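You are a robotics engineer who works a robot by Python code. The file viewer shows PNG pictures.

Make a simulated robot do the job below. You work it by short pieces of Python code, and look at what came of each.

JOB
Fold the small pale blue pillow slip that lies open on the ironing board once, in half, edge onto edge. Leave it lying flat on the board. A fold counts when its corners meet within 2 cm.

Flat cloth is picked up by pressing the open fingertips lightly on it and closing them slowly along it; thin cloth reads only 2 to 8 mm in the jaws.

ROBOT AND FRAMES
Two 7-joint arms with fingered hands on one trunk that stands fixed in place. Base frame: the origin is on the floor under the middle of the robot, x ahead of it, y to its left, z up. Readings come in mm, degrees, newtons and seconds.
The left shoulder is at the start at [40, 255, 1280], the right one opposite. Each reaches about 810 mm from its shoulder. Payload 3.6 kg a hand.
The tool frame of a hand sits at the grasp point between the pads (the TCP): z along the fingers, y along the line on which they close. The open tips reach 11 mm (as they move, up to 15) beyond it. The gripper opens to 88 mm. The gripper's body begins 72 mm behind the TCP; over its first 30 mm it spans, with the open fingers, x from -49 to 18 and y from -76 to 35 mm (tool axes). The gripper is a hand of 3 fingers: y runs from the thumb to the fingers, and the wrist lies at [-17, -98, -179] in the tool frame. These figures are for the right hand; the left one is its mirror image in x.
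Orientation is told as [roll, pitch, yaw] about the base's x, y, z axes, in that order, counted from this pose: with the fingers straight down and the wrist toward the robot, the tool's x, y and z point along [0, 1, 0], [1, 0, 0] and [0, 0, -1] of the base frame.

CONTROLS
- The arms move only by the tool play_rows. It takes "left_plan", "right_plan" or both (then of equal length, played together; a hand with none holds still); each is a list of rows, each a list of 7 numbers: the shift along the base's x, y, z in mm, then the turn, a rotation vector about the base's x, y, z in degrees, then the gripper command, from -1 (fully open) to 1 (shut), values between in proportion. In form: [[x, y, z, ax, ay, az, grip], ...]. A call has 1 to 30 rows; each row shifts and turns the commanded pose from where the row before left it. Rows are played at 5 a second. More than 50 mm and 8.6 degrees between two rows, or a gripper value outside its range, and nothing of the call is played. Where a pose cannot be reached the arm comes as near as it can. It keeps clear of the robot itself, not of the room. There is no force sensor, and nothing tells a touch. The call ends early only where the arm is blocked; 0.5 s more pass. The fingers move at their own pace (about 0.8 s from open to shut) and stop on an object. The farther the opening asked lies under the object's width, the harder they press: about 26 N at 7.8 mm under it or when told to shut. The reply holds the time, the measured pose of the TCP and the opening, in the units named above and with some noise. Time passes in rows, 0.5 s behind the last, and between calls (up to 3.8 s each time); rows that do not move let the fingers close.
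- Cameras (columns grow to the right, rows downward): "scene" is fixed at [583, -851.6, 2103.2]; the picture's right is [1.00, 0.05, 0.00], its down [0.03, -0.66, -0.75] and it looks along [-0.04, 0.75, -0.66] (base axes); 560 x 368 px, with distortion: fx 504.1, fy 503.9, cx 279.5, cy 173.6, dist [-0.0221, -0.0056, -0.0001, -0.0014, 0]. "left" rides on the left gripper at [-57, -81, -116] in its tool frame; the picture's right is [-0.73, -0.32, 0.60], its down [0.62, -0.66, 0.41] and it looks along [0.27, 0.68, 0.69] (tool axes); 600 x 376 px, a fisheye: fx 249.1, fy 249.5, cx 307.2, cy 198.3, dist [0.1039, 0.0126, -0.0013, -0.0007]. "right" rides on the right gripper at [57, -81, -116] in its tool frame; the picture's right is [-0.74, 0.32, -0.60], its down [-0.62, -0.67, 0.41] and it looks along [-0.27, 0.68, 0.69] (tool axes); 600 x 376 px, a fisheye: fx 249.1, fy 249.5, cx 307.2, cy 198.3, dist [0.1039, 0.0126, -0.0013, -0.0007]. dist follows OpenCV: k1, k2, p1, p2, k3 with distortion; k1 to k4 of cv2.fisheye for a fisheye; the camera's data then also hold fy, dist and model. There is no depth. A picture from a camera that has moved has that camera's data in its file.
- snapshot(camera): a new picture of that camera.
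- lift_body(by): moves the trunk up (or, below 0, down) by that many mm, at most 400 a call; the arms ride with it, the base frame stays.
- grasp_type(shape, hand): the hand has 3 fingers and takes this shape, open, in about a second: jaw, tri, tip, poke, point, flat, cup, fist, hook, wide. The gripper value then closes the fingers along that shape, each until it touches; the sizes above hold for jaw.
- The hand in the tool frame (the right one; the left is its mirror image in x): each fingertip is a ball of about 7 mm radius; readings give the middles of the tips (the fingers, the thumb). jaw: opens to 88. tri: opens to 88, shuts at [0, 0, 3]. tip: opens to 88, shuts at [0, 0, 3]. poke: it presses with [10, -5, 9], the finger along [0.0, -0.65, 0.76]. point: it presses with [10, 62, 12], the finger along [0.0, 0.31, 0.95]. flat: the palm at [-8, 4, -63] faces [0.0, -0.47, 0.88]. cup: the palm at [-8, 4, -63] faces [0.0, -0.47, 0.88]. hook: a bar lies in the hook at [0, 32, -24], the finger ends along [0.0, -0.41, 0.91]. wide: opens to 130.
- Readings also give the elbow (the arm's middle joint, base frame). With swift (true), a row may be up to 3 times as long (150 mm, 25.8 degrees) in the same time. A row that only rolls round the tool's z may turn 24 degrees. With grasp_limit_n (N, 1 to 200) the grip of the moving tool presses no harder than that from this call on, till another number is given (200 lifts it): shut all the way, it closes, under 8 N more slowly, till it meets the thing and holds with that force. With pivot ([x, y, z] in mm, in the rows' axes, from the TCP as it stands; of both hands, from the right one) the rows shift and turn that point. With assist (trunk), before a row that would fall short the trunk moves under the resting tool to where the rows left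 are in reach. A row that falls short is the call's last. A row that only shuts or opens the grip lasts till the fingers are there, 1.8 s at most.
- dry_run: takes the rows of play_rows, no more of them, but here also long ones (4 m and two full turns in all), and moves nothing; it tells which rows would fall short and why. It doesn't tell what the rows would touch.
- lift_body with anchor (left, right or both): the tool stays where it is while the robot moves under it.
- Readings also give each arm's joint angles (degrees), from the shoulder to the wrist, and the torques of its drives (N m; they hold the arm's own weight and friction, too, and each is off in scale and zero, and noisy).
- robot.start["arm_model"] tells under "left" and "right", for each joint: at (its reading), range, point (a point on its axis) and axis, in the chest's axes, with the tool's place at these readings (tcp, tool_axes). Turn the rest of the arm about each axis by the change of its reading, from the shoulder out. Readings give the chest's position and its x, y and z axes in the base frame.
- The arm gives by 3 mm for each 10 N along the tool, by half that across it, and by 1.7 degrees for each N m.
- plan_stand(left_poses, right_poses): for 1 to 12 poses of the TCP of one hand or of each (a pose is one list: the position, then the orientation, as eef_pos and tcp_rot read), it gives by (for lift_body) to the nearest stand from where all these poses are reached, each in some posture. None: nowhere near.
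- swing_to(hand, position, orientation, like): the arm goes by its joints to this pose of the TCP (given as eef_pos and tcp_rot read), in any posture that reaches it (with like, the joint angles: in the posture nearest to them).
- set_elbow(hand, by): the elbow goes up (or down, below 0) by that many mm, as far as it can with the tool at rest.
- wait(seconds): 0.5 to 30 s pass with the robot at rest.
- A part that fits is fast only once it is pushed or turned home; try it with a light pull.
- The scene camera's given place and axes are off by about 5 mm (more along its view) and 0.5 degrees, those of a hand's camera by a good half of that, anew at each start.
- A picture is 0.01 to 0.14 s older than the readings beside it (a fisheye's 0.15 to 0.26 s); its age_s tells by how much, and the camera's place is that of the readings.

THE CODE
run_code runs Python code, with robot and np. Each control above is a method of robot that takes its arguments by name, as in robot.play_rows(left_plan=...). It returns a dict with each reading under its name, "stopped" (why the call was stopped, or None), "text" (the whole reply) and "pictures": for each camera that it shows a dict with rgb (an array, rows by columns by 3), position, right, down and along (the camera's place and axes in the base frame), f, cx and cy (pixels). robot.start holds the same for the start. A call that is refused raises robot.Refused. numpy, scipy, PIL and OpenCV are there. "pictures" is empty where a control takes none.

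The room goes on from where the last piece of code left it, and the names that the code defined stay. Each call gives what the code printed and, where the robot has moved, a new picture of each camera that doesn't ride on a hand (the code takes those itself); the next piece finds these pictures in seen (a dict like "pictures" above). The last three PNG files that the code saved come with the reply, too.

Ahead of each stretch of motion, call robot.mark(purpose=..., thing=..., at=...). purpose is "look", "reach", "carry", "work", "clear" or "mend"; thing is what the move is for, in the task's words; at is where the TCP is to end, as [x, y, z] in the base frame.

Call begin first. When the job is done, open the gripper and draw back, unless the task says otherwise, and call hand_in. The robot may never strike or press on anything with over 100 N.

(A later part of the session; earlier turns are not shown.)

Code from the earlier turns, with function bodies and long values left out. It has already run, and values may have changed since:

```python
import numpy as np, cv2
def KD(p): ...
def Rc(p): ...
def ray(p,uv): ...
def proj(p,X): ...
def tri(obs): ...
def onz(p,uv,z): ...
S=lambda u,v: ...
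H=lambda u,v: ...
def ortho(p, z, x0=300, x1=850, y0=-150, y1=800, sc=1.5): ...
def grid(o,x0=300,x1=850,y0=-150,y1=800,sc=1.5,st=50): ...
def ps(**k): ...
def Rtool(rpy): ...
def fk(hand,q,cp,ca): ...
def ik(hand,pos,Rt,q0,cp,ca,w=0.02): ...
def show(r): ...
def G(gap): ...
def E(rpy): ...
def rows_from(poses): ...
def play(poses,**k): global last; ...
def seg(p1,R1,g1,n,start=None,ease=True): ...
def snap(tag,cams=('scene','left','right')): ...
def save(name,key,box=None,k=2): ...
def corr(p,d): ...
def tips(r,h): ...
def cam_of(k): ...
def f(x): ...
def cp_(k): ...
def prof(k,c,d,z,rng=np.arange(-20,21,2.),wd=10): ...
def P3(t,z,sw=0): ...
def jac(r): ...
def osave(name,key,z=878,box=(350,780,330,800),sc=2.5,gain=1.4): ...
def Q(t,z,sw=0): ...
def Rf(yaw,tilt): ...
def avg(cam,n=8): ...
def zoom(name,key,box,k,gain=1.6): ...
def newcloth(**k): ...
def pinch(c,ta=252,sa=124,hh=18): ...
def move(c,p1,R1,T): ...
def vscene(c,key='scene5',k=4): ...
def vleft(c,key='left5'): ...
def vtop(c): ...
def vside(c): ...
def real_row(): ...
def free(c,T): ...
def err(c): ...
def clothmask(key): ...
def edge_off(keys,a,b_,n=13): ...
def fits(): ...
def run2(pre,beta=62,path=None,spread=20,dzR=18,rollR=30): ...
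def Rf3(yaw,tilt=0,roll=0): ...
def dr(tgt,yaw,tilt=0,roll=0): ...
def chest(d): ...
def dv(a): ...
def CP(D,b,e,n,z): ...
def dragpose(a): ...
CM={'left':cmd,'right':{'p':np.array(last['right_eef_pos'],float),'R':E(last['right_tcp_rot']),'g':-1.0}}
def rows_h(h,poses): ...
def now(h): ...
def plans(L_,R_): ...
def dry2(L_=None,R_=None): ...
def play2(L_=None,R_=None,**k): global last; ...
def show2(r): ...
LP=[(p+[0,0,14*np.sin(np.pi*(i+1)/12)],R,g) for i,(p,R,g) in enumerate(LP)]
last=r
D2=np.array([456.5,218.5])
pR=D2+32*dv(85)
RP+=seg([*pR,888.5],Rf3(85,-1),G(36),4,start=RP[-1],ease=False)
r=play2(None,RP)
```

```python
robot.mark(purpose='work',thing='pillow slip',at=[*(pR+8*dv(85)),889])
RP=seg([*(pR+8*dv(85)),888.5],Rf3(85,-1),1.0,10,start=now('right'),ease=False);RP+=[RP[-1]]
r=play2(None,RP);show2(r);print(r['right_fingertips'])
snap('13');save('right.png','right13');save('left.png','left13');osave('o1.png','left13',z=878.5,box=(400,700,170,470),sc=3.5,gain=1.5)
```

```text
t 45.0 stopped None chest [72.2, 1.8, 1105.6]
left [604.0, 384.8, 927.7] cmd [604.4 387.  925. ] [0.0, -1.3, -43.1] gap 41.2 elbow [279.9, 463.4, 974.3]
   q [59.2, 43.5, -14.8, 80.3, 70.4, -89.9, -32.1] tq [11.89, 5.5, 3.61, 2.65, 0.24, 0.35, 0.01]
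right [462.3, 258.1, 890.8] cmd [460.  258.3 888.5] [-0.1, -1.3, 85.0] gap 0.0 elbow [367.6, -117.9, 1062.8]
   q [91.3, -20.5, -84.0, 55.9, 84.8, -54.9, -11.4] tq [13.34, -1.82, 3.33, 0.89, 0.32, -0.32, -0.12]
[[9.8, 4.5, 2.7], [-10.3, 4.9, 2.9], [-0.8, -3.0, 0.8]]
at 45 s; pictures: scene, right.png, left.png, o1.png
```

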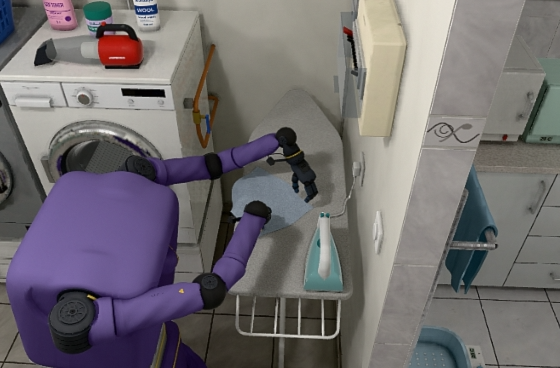

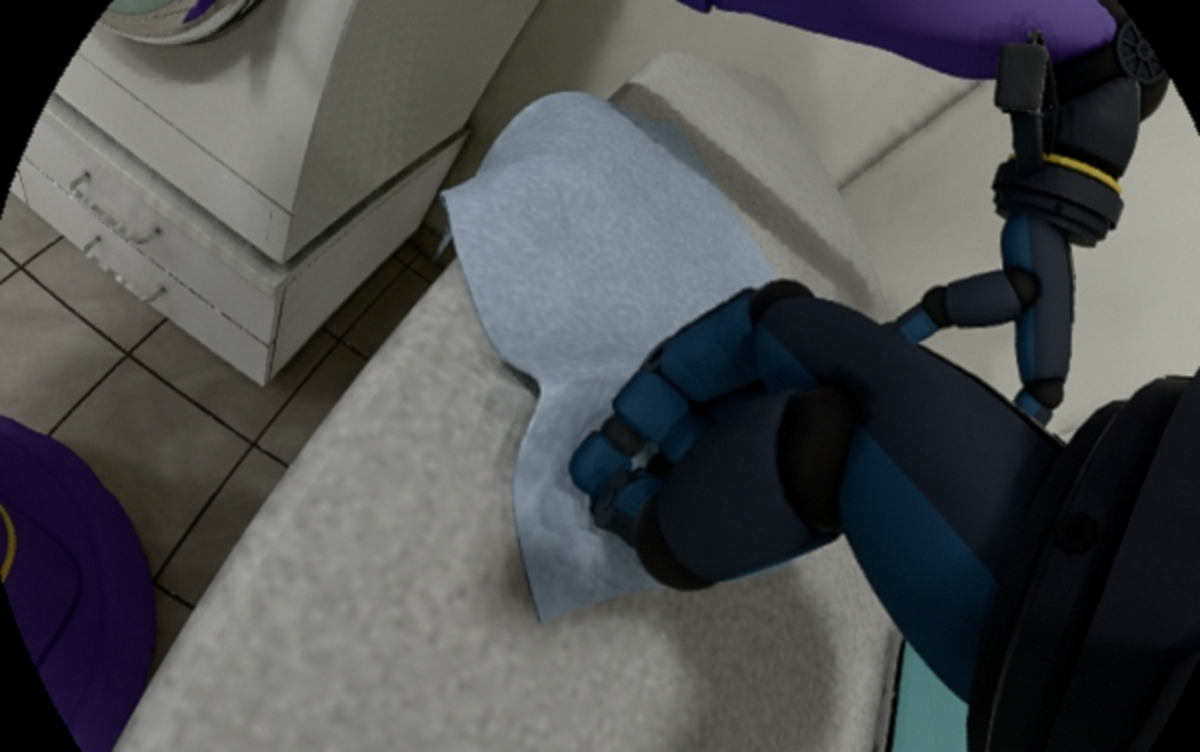

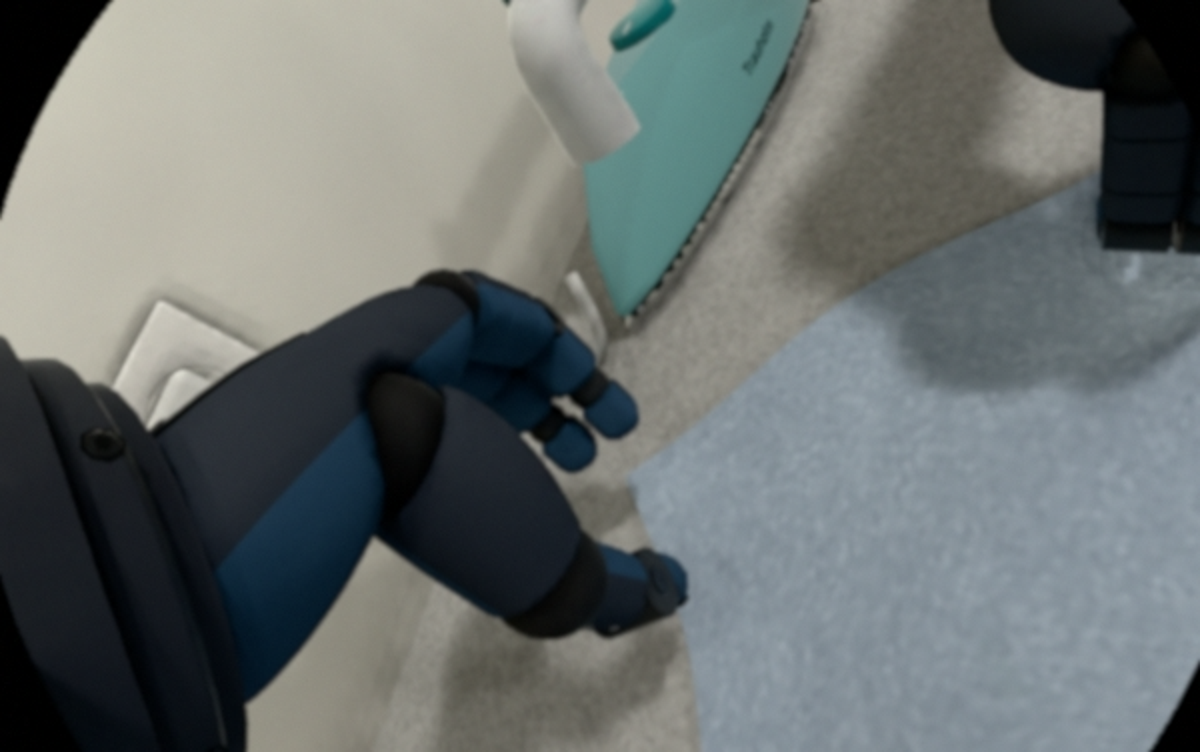

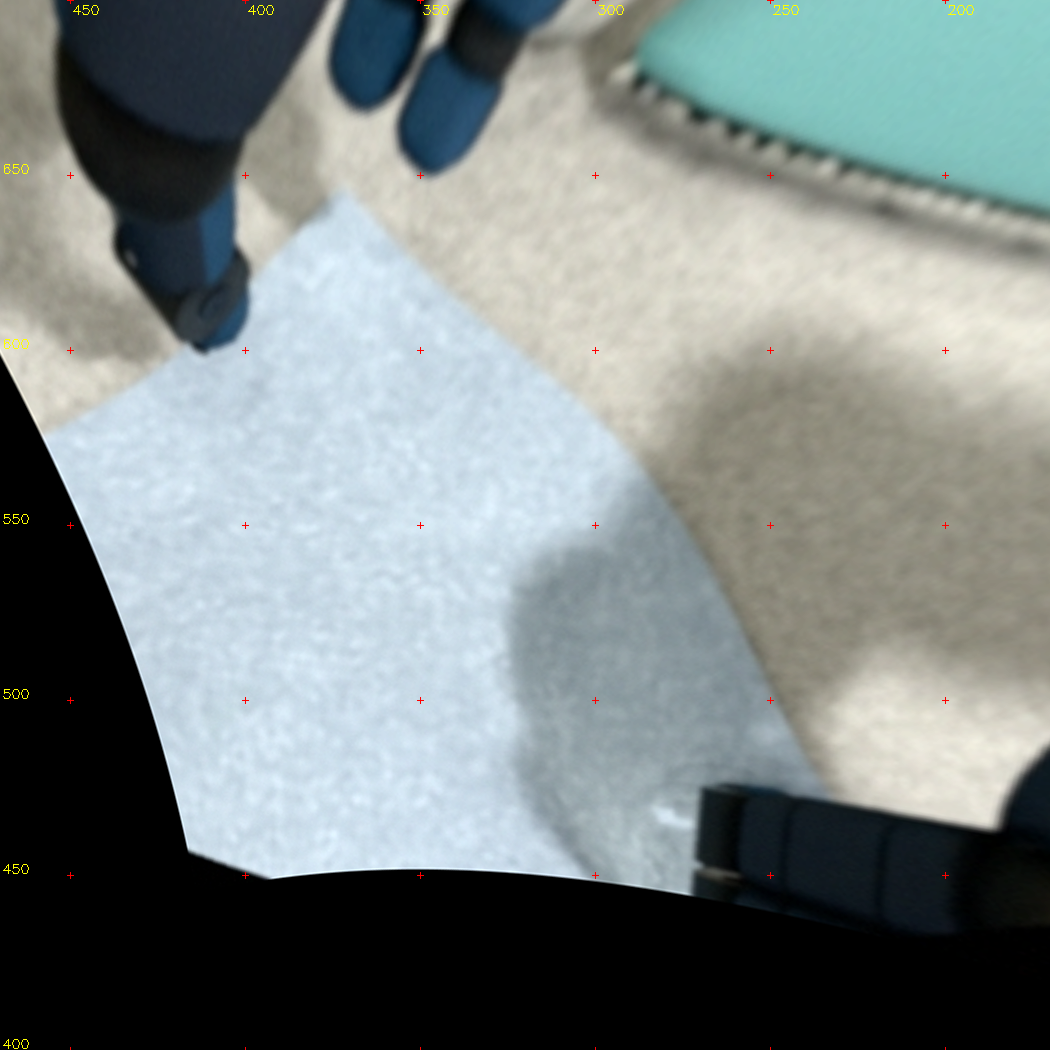

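```python
D2=onz(cp_('right13'),H(541,622),879)[:2];print(D2)
osave('o2.png','right13',z=879,box=(380,550,170,340),sc=5,gain=1.5)
tip0=D2+8*dv(85);pR=tip0+37*dv(60)
RP=[(CM['right']['p']+[0,0,10],Rf3(83,-1),G(10))]
RP+=seg([*pR,902],Rf3(60,-2),G(58),4,start=RP[-1],ease=False)
RP+=seg([*pR,887],Rf3(60,-2),G(58),4,start=RP[-1],ease=False)
dry2(None,RP+[(RP[-1][0]+[5,9,0],Rf3(60,-6),G(36))]);print(pR)
```

```text
[457.87474803 218.25217197]
every row is in reach
right fingertips at the last pose, as now bent (base frame): [[478.0, 277.0, 884.0], [495.0, 267.0, 884.0], [482.0, 265.0, 885.0]]
[477.07199397 258.2646695 ]
at 45 s; pictures: scene, o2.png
```

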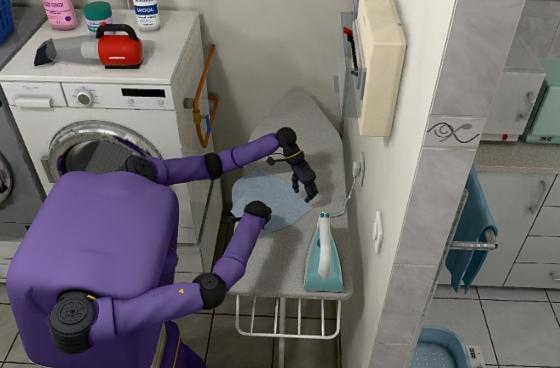

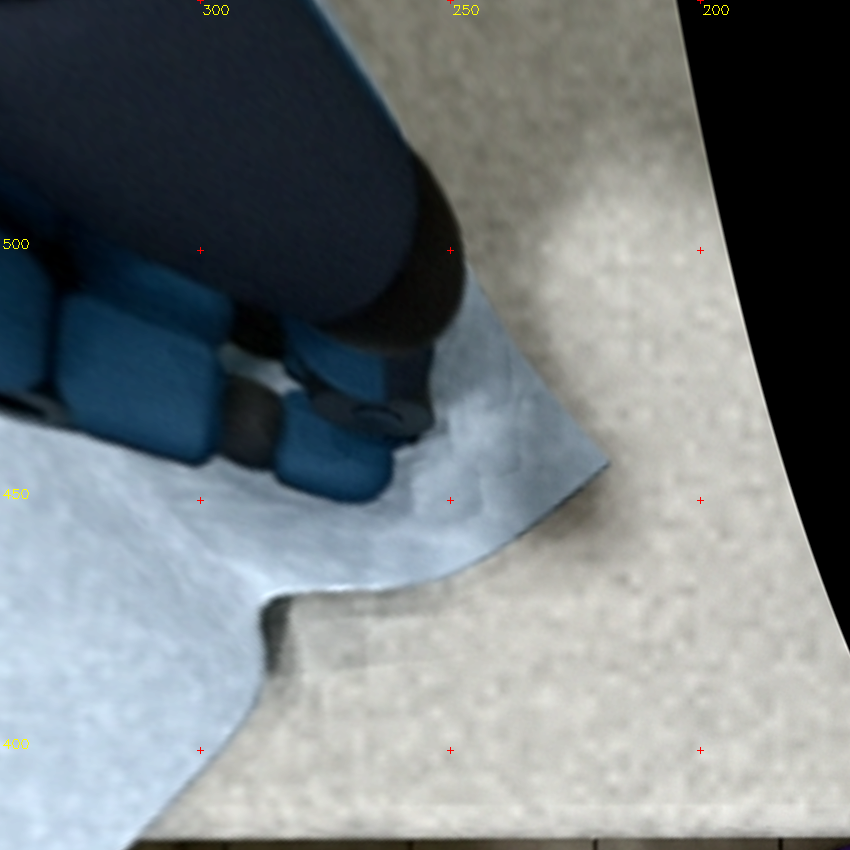

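```python
pR=D2+47*dv(85)
RP=[(CM['right']['p']+[0,0,11],Rf3(85,-1),G(4))]
RP+=seg([*pR,901],Rf3(85,-2),G(64),4,start=RP[-1],ease=False)
RP+=seg([*pR,887],Rf3(85,-2),G(64),4,start=RP[-1],ease=False)
dry2(None,RP)
robot.mark(purpose='mend',thing='pillow slip',at=[*pR,887])
r=play2(None,RP);show2(r);print(tips(r,'right').round(1))
snap('14',('right',));save('right.png','right14')
```

```text
every row is in reach
right fingertips at the last pose, as now bent (base frame): [[454.0, 271.0, 884.0], [474.0, 269.0, 884.0], [463.0, 262.0, 885.0]]
t 47.1 stopped None chest [71.7, 1.6, 1106.4]
left [603.9, 385.3, 927.8] cmd [604.4 387.  925. ] [0.0, -1.4, -43.1] gap 41.2 elbow [279.9, 463.4, 974.3]
   q [59.2, 43.5, -14.8, 80.2, 70.4, -90.0, -32.2] tq [12.3, 4.98, 3.55, 2.7, 0.22, 0.39, 0.02]
right [463.4, 265.6, 890.8] cmd [462.  265.1 887. ] [0.3, -1.8, 85.0] gap 65.0 elbow [362.8, -109.1, 1064.9]
   q [91.9, -22.1, -84.8, 53.0, 87.2, -53.8, -13.1] tq [12.9, -1.07, 2.22, -0.12, -0.02, -0.37, -0.23]
[[456.7 304.8 887.2]
 [476.6 303.8 888. ]
 [460.3 225.1 886.2]]
at 47 s; pictures: scene, right.png
```

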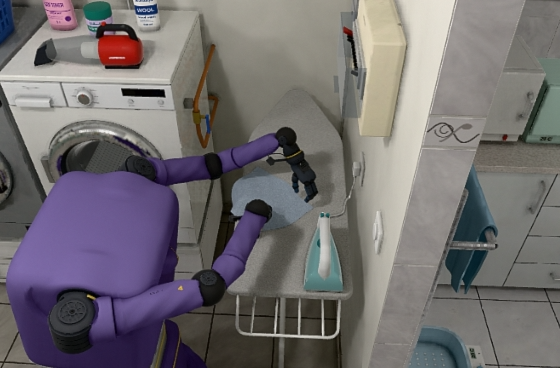

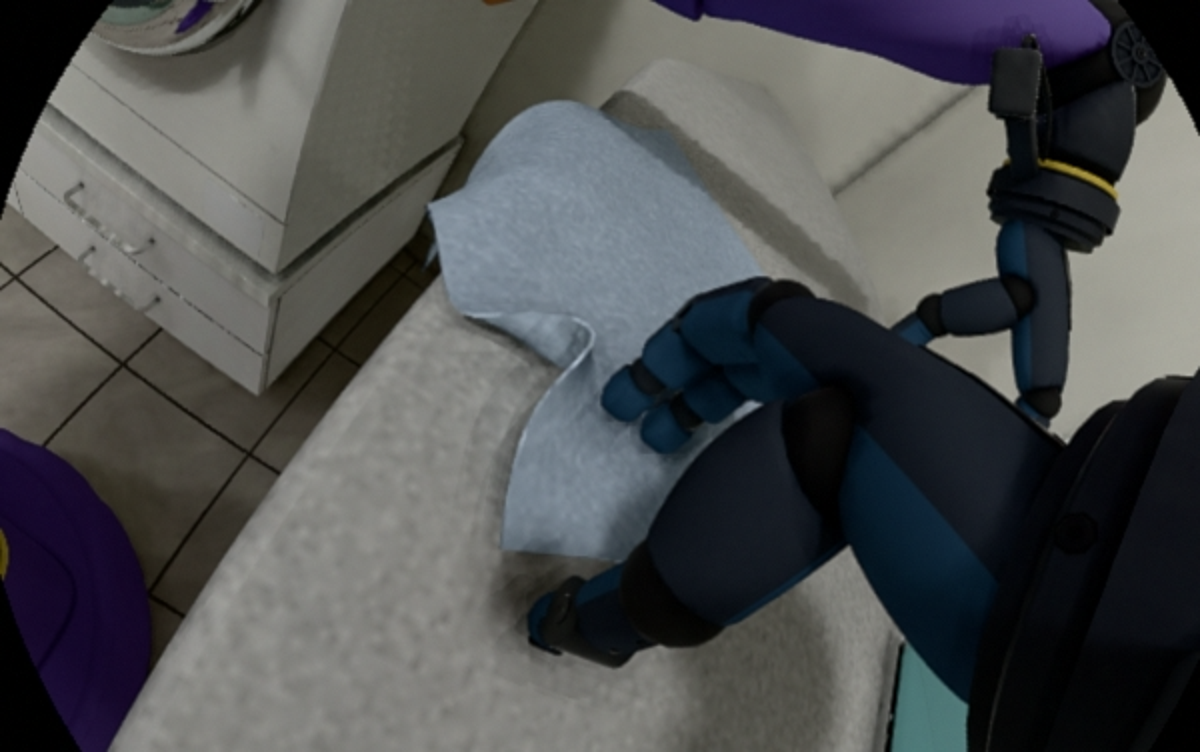

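```python
snap('14');osave('o2.png','right14',z=879,box=(370,550,180,380),sc=5,gain=1.5);osave('o1.png','left14',z=879,box=(400,700,170,470),sc=3.5,gain=1.5);save('left.png','left14')
print(onz(cp_('right14'),H(502,550),879))
```

```text
[439.96313241 239.38124233 879.        ]
at 47 s; pictures: o2.png, o1.png, left.png
```

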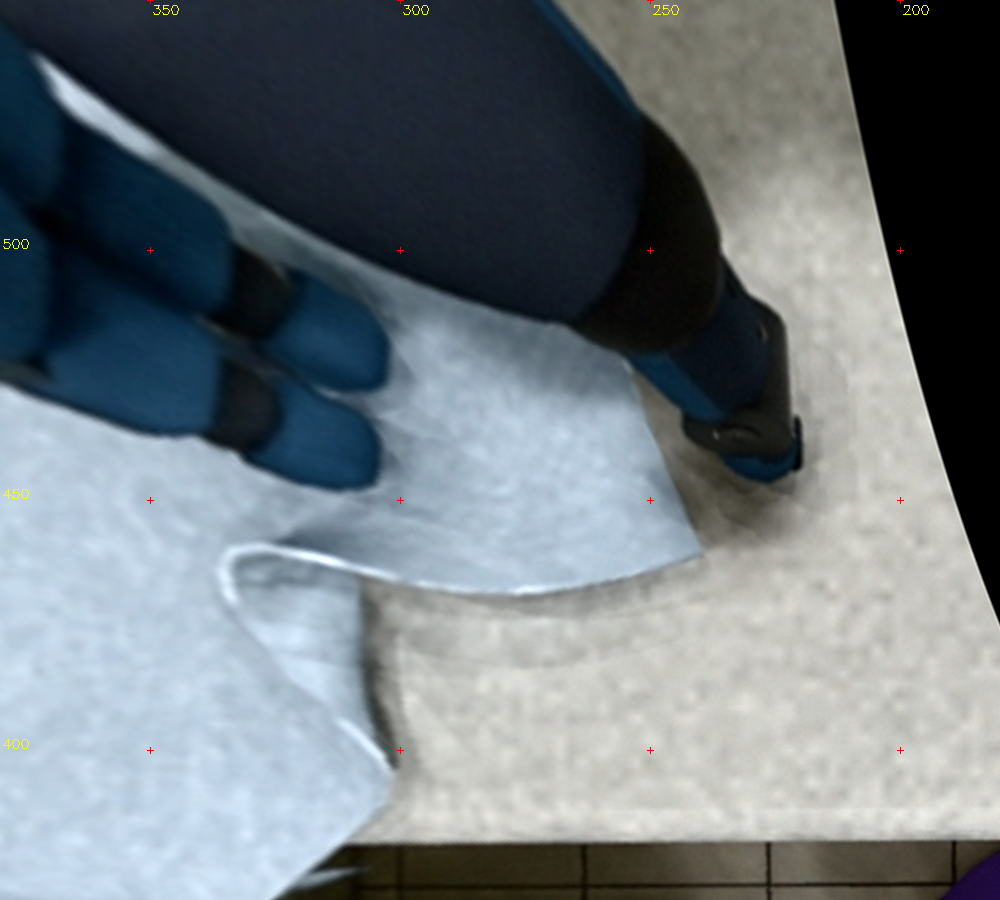

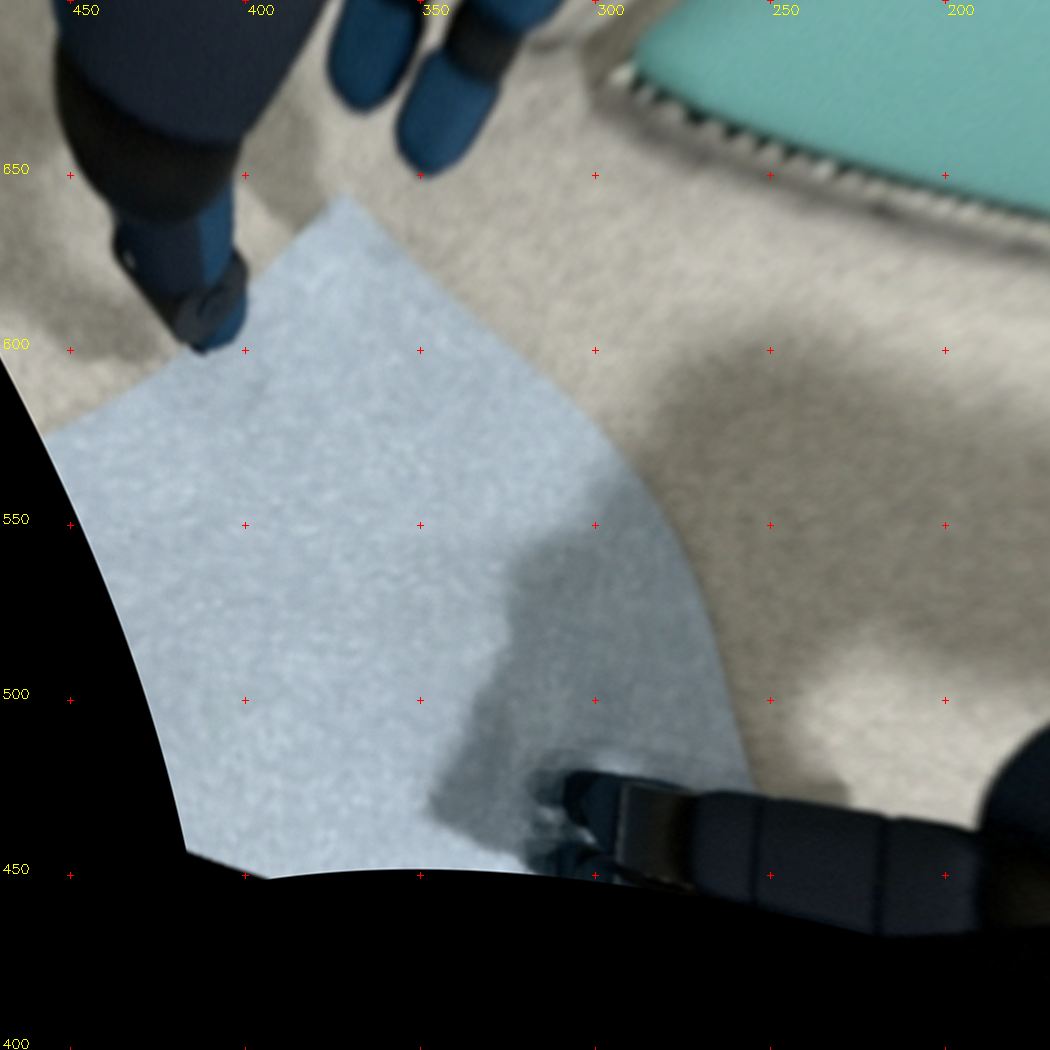

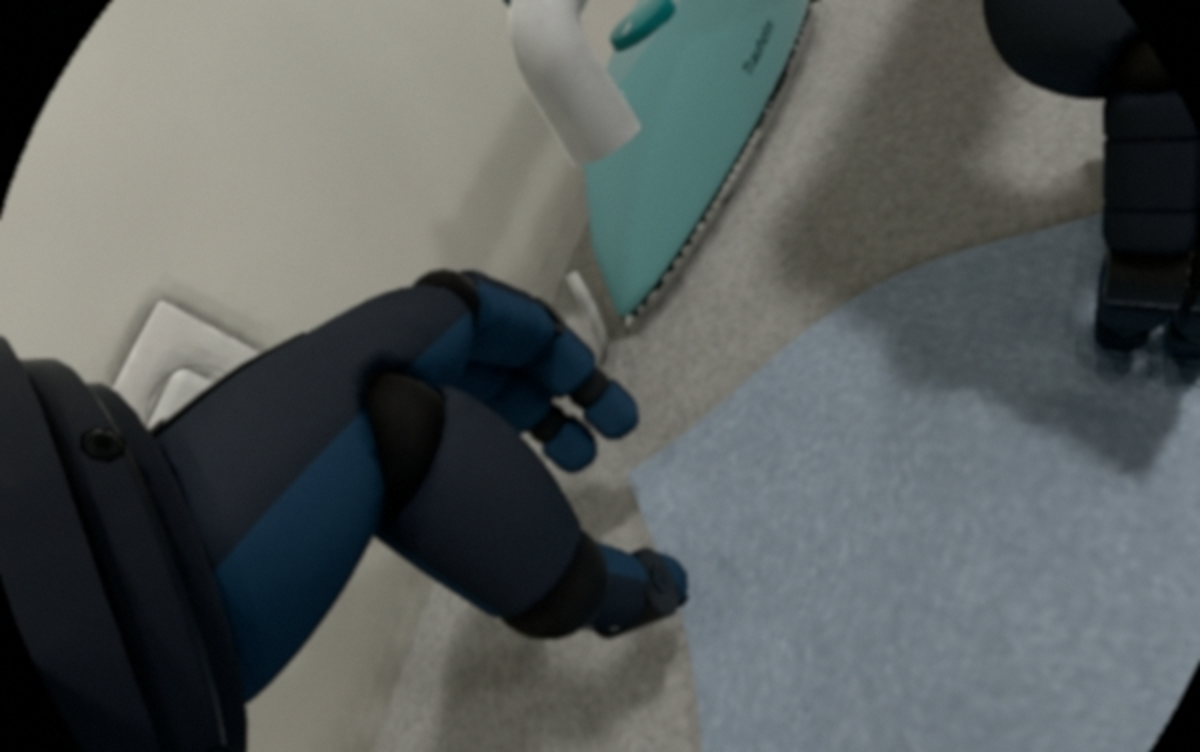

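```python
p0=CM['right']['p'].copy()
RP=seg(p0+[4,-38,0.5],Rf3(85,0),G(64),6,start=now('right'),ease=False)
RP+=seg(RP[-1][0]+[0,0,22],Rf3(88,0,-2),G(64),2,start=RP[-1],ease=False)
RP+=seg([449,243,925],Rf3(122,-4,-17),G(76),5,start=RP[-1],ease=False)
dry2(None,RP+[(np.array([447,250,888.]),Rf3(124,-4,-17),G(76))])
robot.mark(purpose='mend',thing='pillow slip',at=[449,243,925])
r=play2(None,RP);show2(r);print(tips(r,'right').round(1))
snap('15');save('right.png','right15');osave('o2.png','right15',z=879,box=(370,550,160,380),sc=5,gain=1.5);osave('o1.png','left15',z=879,box=(400,700,170,470),sc=3.5,gain=1.5)
```

```text
every row is in reach
right fingertips at the last pose, as now bent (base frame): [[420.0, 278.0, 884.0], [436.0, 289.0, 889.0], [472.0, 218.0, 882.0]]
t 50.2 stopped None chest [73.0, 1.1, 1104.8]
left [604.6, 385.2, 928.2] cmd [604.4 387.  925. ] [0.0, -1.1, -43.1] gap 41.2 elbow [279.9, 463.4, 974.3]
   q [59.2, 43.5, -14.8, 80.3, 70.4, -90.0, -32.1] tq [12.82, 5.88, 3.86, 3.33, 0.27, 0.27, 0.08]
right [450.2, 243.7, 923.9] cmd [449. 243. 925.] [-17.1, -4.2, 122.2] gap 74.7 elbow [378.4, -141.9, 1083.0]
   q [95.7, -15.3, -85.2, 62.1, 105.0, -53.9, -57.0] tq [17.31, -1.68, 6.83, 0.26, 0.37, 0.29, -0.07]
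[[419.7 277.3 921.3]
 [435.1 287.1 927.1]
 [475.4 205.9 919.1]]
at 50 s; pictures: scene, right.png, o2.png, o1.png
```

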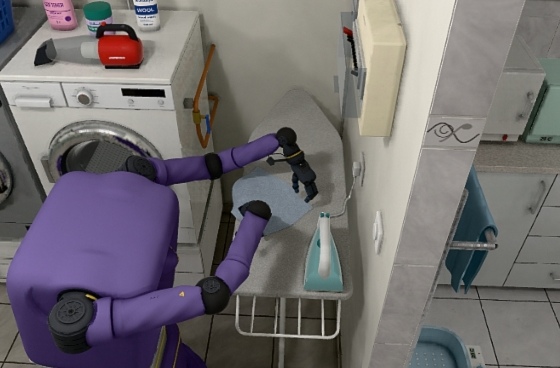

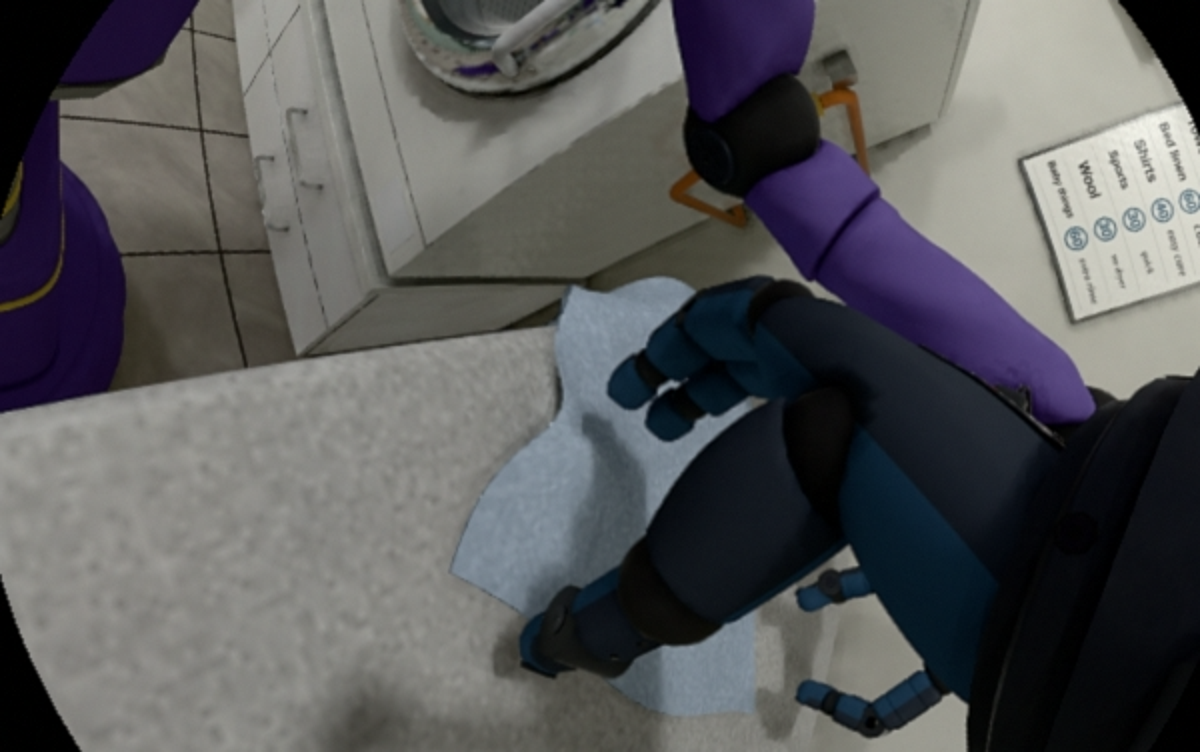

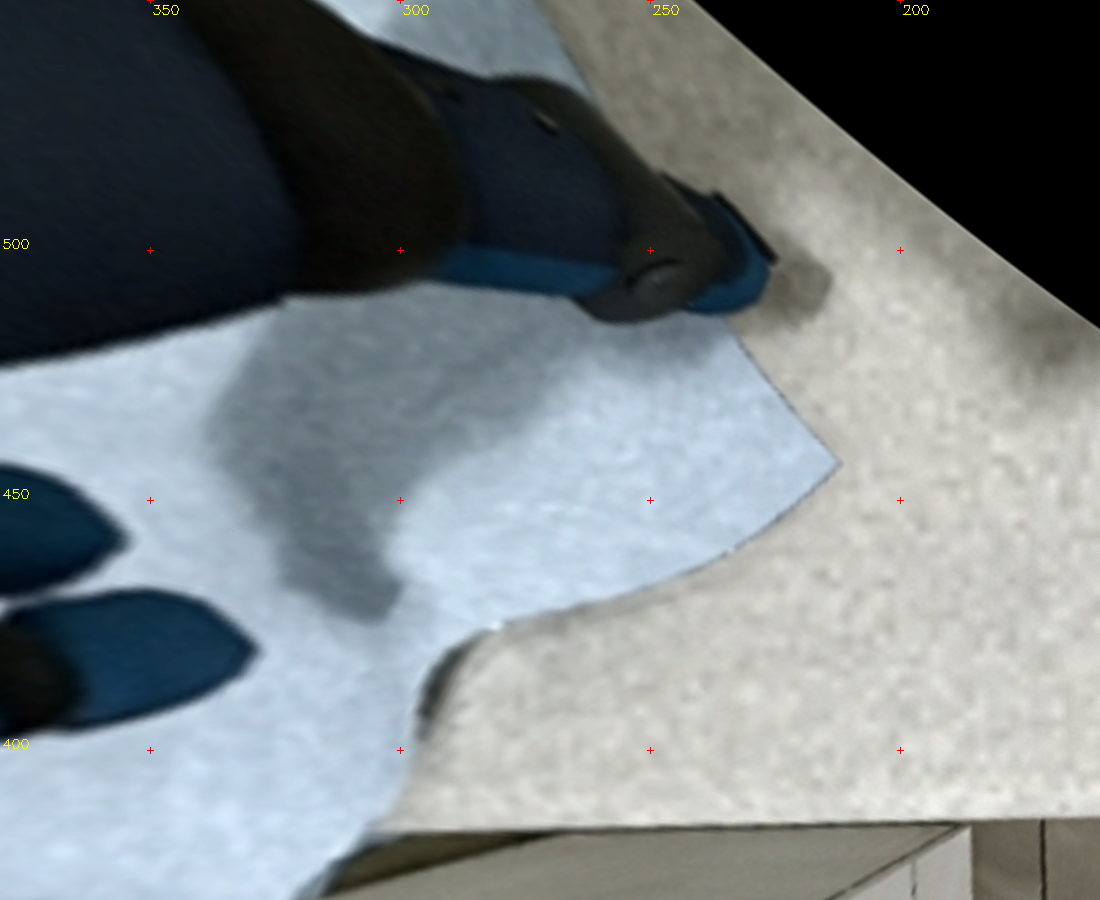

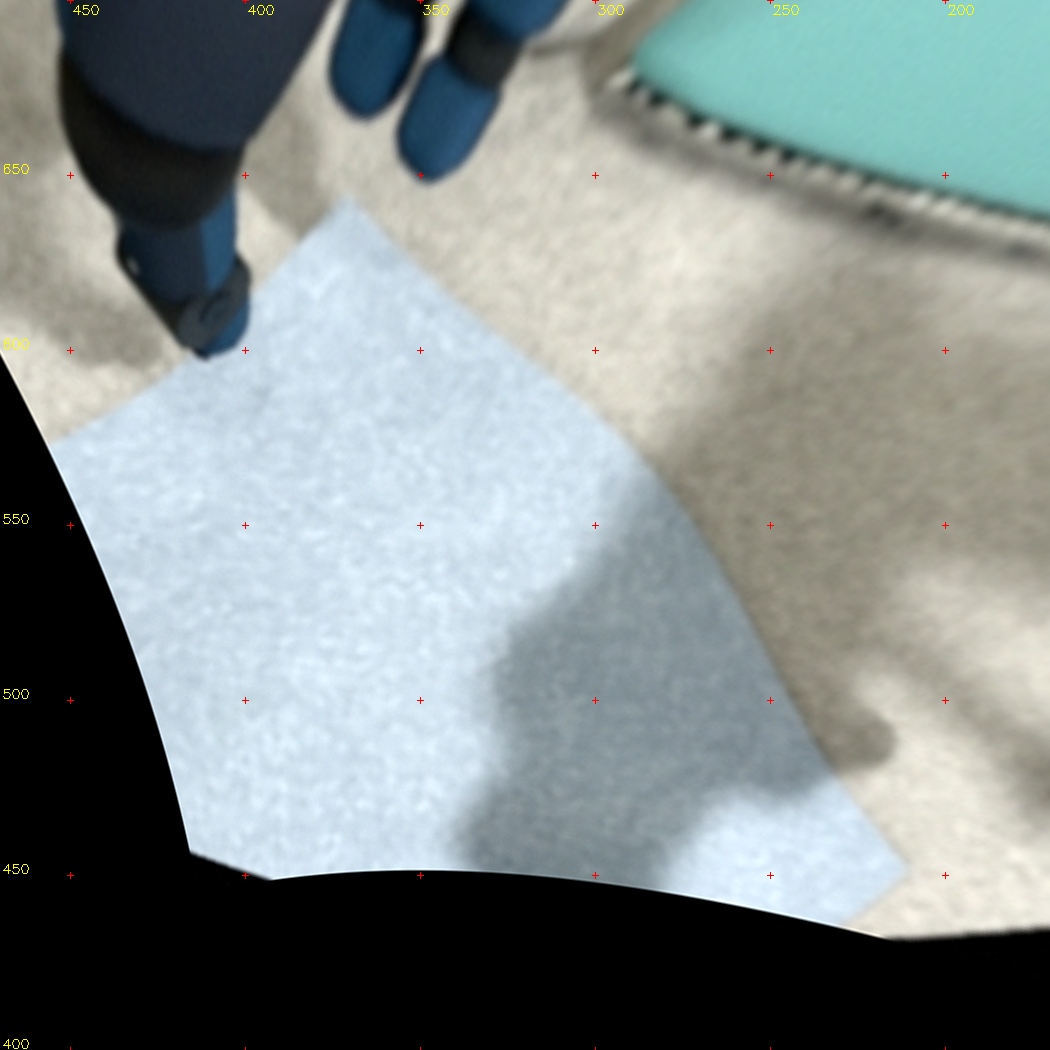

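```python
pR=np.array([471,229.5])+38*dv(118)
RP=seg([*pR,901],Rf3(118,-3.5,-15),G(61),3,start=now('right'),ease=False)
RP+=seg([*pR,888.3],Rf3(118,-3.5,-15),G(61),4,start=RP[-1],ease=False)
dry2(None,RP+[(RP[-1][0],Rf3(118,-8,-15),G(61))])
robot.mark(purpose='reach',thing='pillow slip',at=[*pR,889])
r=play2(None,RP);show2(r);print(tips(r,'right').round(1))
snap('16',('right',));save('right.png','right16')
```

```text
every row is in reach
right fingertips at the last pose, as now bent (base frame): [[426.0, 299.0, 889.0], [443.0, 308.0, 894.0], [477.0, 224.0, 879.0]]
t 52.0 stopped None chest [71.8, 1.7, 1106.6]
left [603.3, 386.9, 926.4] cmd [604.4 387.  925. ] [0.0, -1.3, -43.0] gap 41.2 elbow [279.9, 463.4, 974.3]
   q [59.2, 43.5, -14.8, 80.0, 70.4, -89.9, -32.3] tq [13.09, 4.94, 3.48, 2.51, 0.23, 0.35, 0.02]
right [452.3, 264.2, 893.5] cmd [453.2 263.1 888.3] [-15.0, -3.2, 118.1] gap 60.8 elbow [365.6, -117.6, 1067.2]
   q [92.8, -21.0, -86.8, 53.1, 103.1, -53.0, -56.3] tq [12.49, -0.37, 1.21, -0.57, -0.53, -0.15, -0.11]
[[426.8 294.5 890.5]
 [443.4 301.9 895.5]
 [471.7 230.3 889.9]]
at 52 s; pictures: scene, right.png
```

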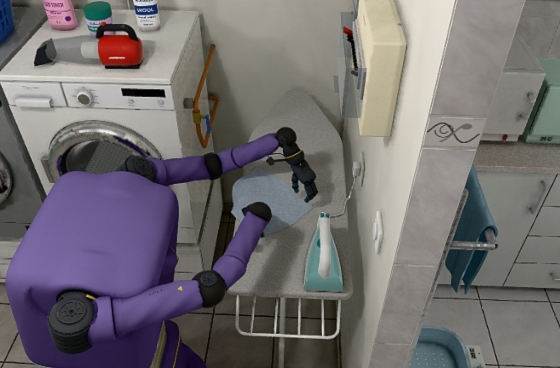

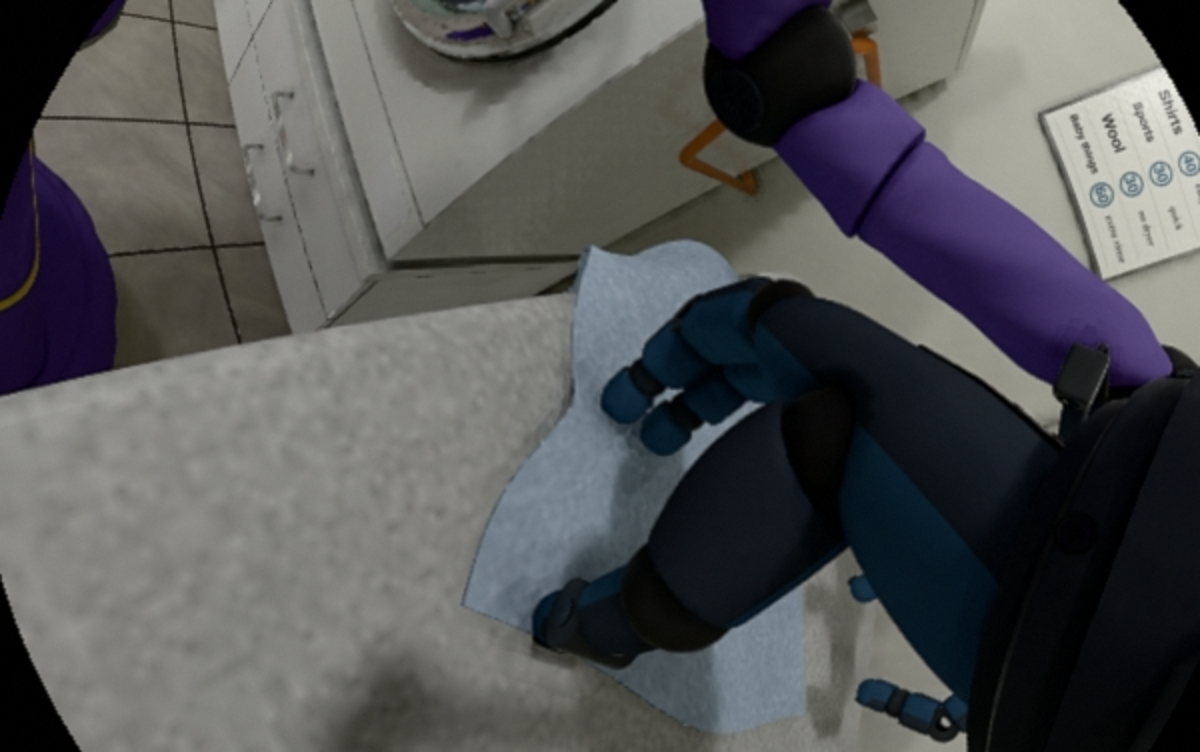

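```python
robot.mark(purpose='work',thing='pillow slip',at=[*pR,889])
RP=seg([*(pR+3*dv(118)),889],Rf3(118,-7,-15),1.0,13,start=now('right'),ease=False);RP+=[RP[-1]]
r=play2(None,RP);show2(r);print(r['right_fingertips'])
snap('17');save('right.png','right17');save('left.png','left17');osave('o1.png','left17',z=879,box=(400,700,170,470),sc=3.5,gain=1.5)
```

```text
t 55.3 stopped None chest [72.2, 1.7, 1105.2]
left [603.6, 386.8, 926.6] cmd [604.4 387.  925. ] [0.1, -1.3, -43.0] gap 41.2 elbow [279.9, 463.4, 974.3]
   q [59.2, 43.5, -14.8, 80.2, 70.4, -89.9, -32.2] tq [12.55, 5.16, 3.79, 2.67, 0.28, 0.31, 0.01]
right [453.2, 266.0, 891.3] cmd [451.8 265.7 889. ] [-14.9, -7.2, 118.2] gap 8.0 elbow [367.2, -121.7, 1058.6]
   q [90.5, -19.7, -85.0, 53.8, 104.0, -51.5, -58.5] tq [14.22, -0.96, 3.15, 0.8, -0.09, -0.13, -0.07]
[[10.2, 11.8, 1.2], [-9.9, 11.0, 1.7], [0.5, -1.3, -0.3]]
at 55 s; pictures: scene, right.png, left.png, o1.png
```

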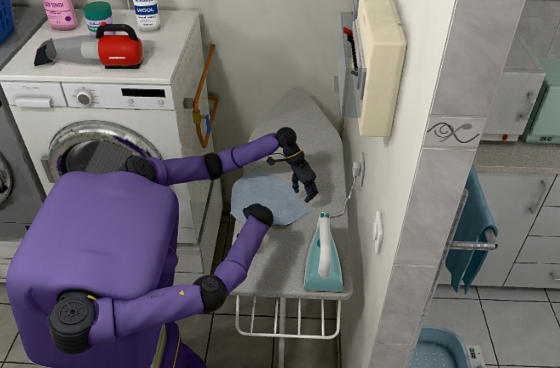

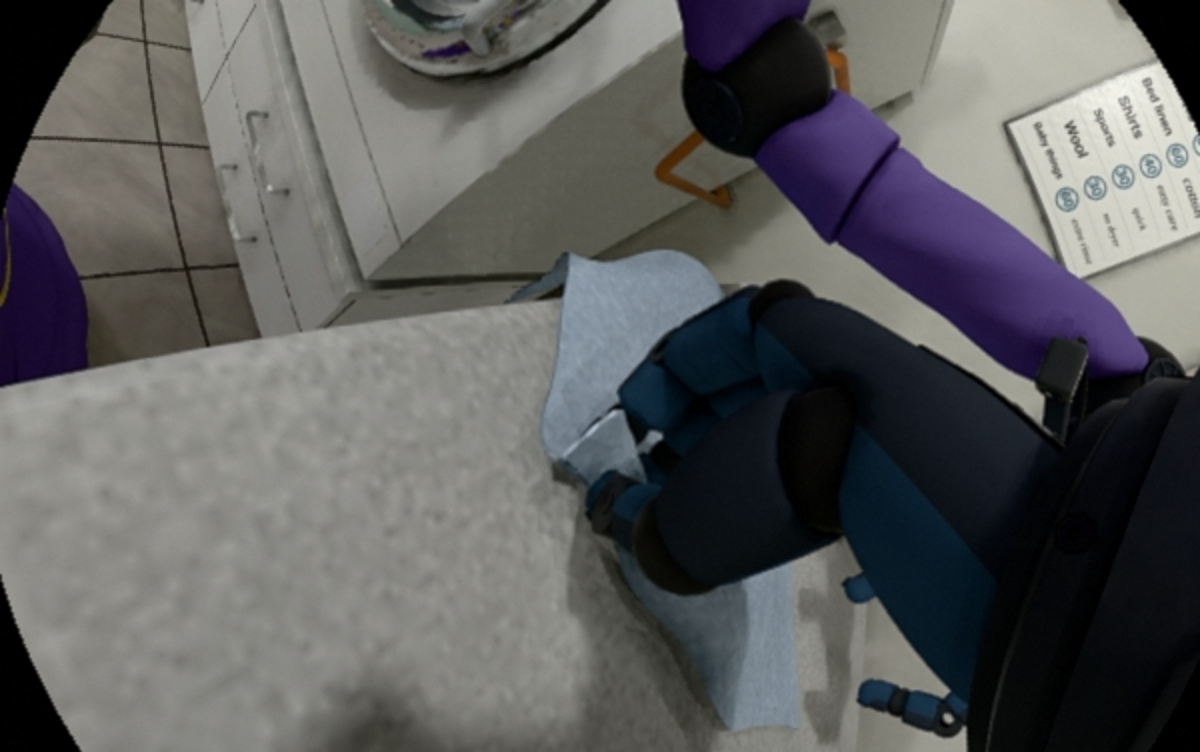

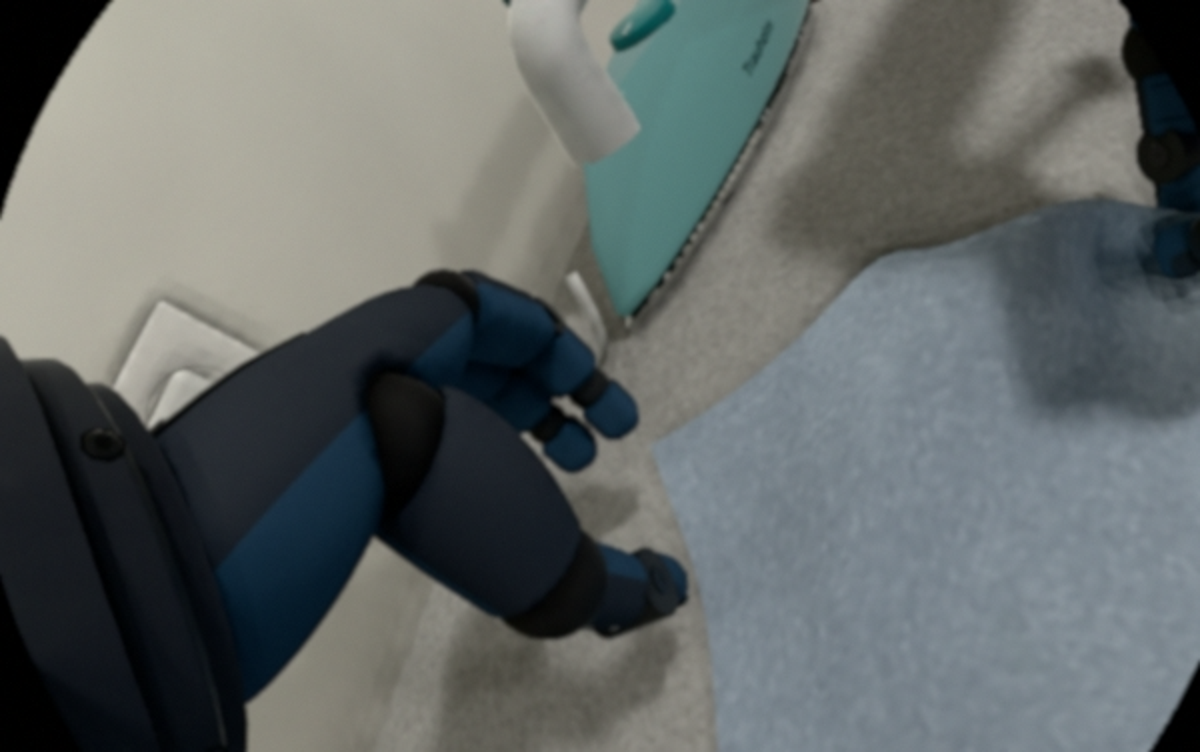

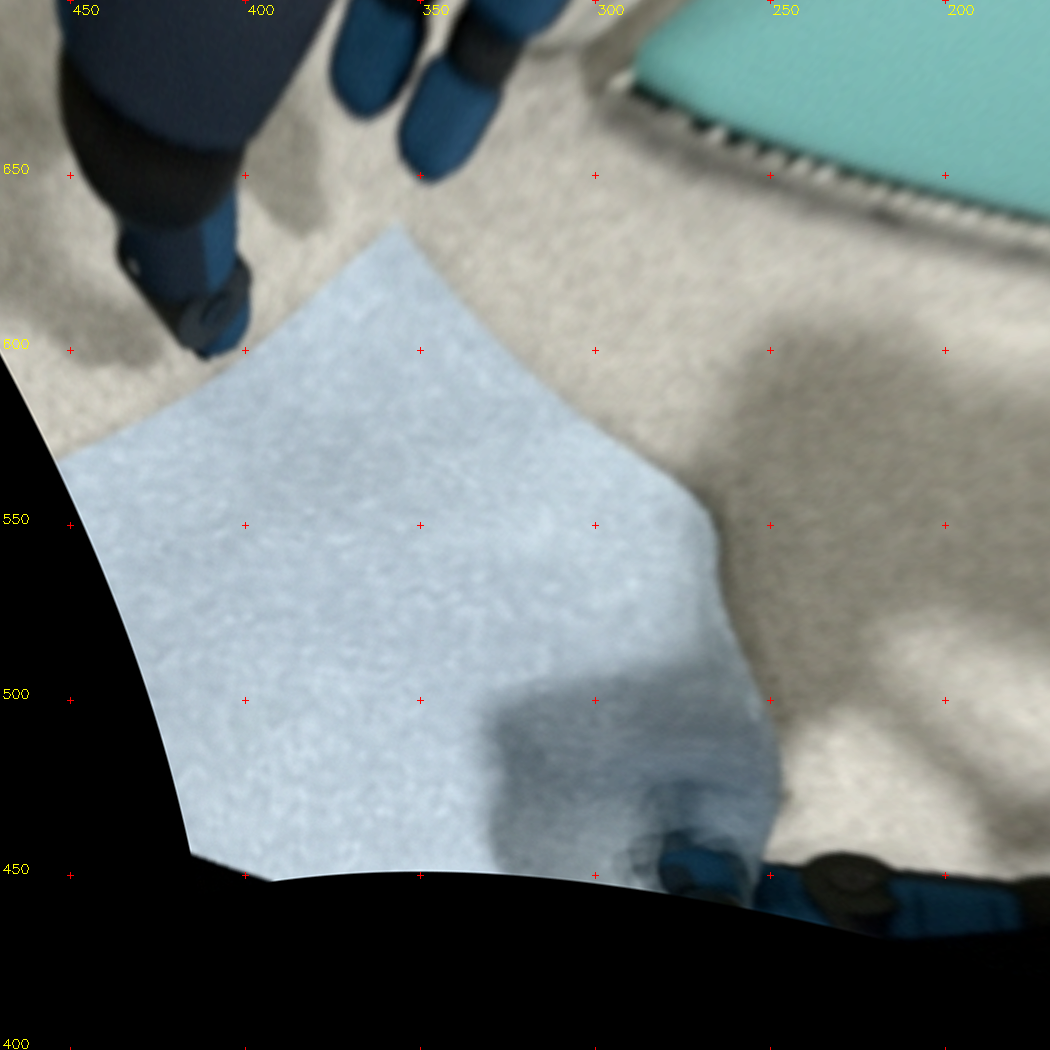

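```python
zoom('z.png','right17',(240,170,380,310),7,1.5)
pL=np.array([594.8,376.3])
LP=seg([*pL,900],Rf3(-50,-1.5),G(57),4,start=now('left'),ease=False)
LP+=seg([*pL,884],Rf3(-50,-1.5),G(57),4,start=LP[-1],ease=False)
dry2(LP)
robot.mark(purpose='reach',thing='pillow slip',at=[*pL,888])
r=play2(LP);show2(r);print(tips(r,'left').round(1))
snap('18',('left',));save('left.png','left18')
```

```text
every row is in reach
left fingertips at the last pose, as now bent (base frame): [[604.0, 347.0, 885.0], [620.0, 360.0, 885.0], [575.0, 397.0, 883.0]]
t 57.5 stopped None chest [71.6, -0.0, 1106.5]
left [593.7, 375.2, 891.9] cmd [594.8 376.3 884. ] [0.2, -1.5, -50.1] gap 56.7 elbow [275.5, 460.1, 954.8]
   q [54.8, 42.8, -14.7, 80.2, 73.0, -88.3, -39.6] tq [8.59, 5.82, 2.09, 1.41, -0.4, -0.14, -0.12]
right [453.0, 265.7, 891.4] cmd [451.8 265.7 889. ] [-15.0, -7.2, 118.2] gap 6.9 elbow [369.5, -116.8, 1054.7]
   q [90.4, -19.8, -85.0, 53.6, 104.0, -51.5, -58.6] tq [13.91, -1.63, 3.4, 0.42, 0.0, -0.23, -0.12]
[[609.5 341.2 890.4]
 [624.4 353.5 890.1]
 [570.5 403.8 887.2]]
at 57 s; pictures: scene, z.png, left.png
```

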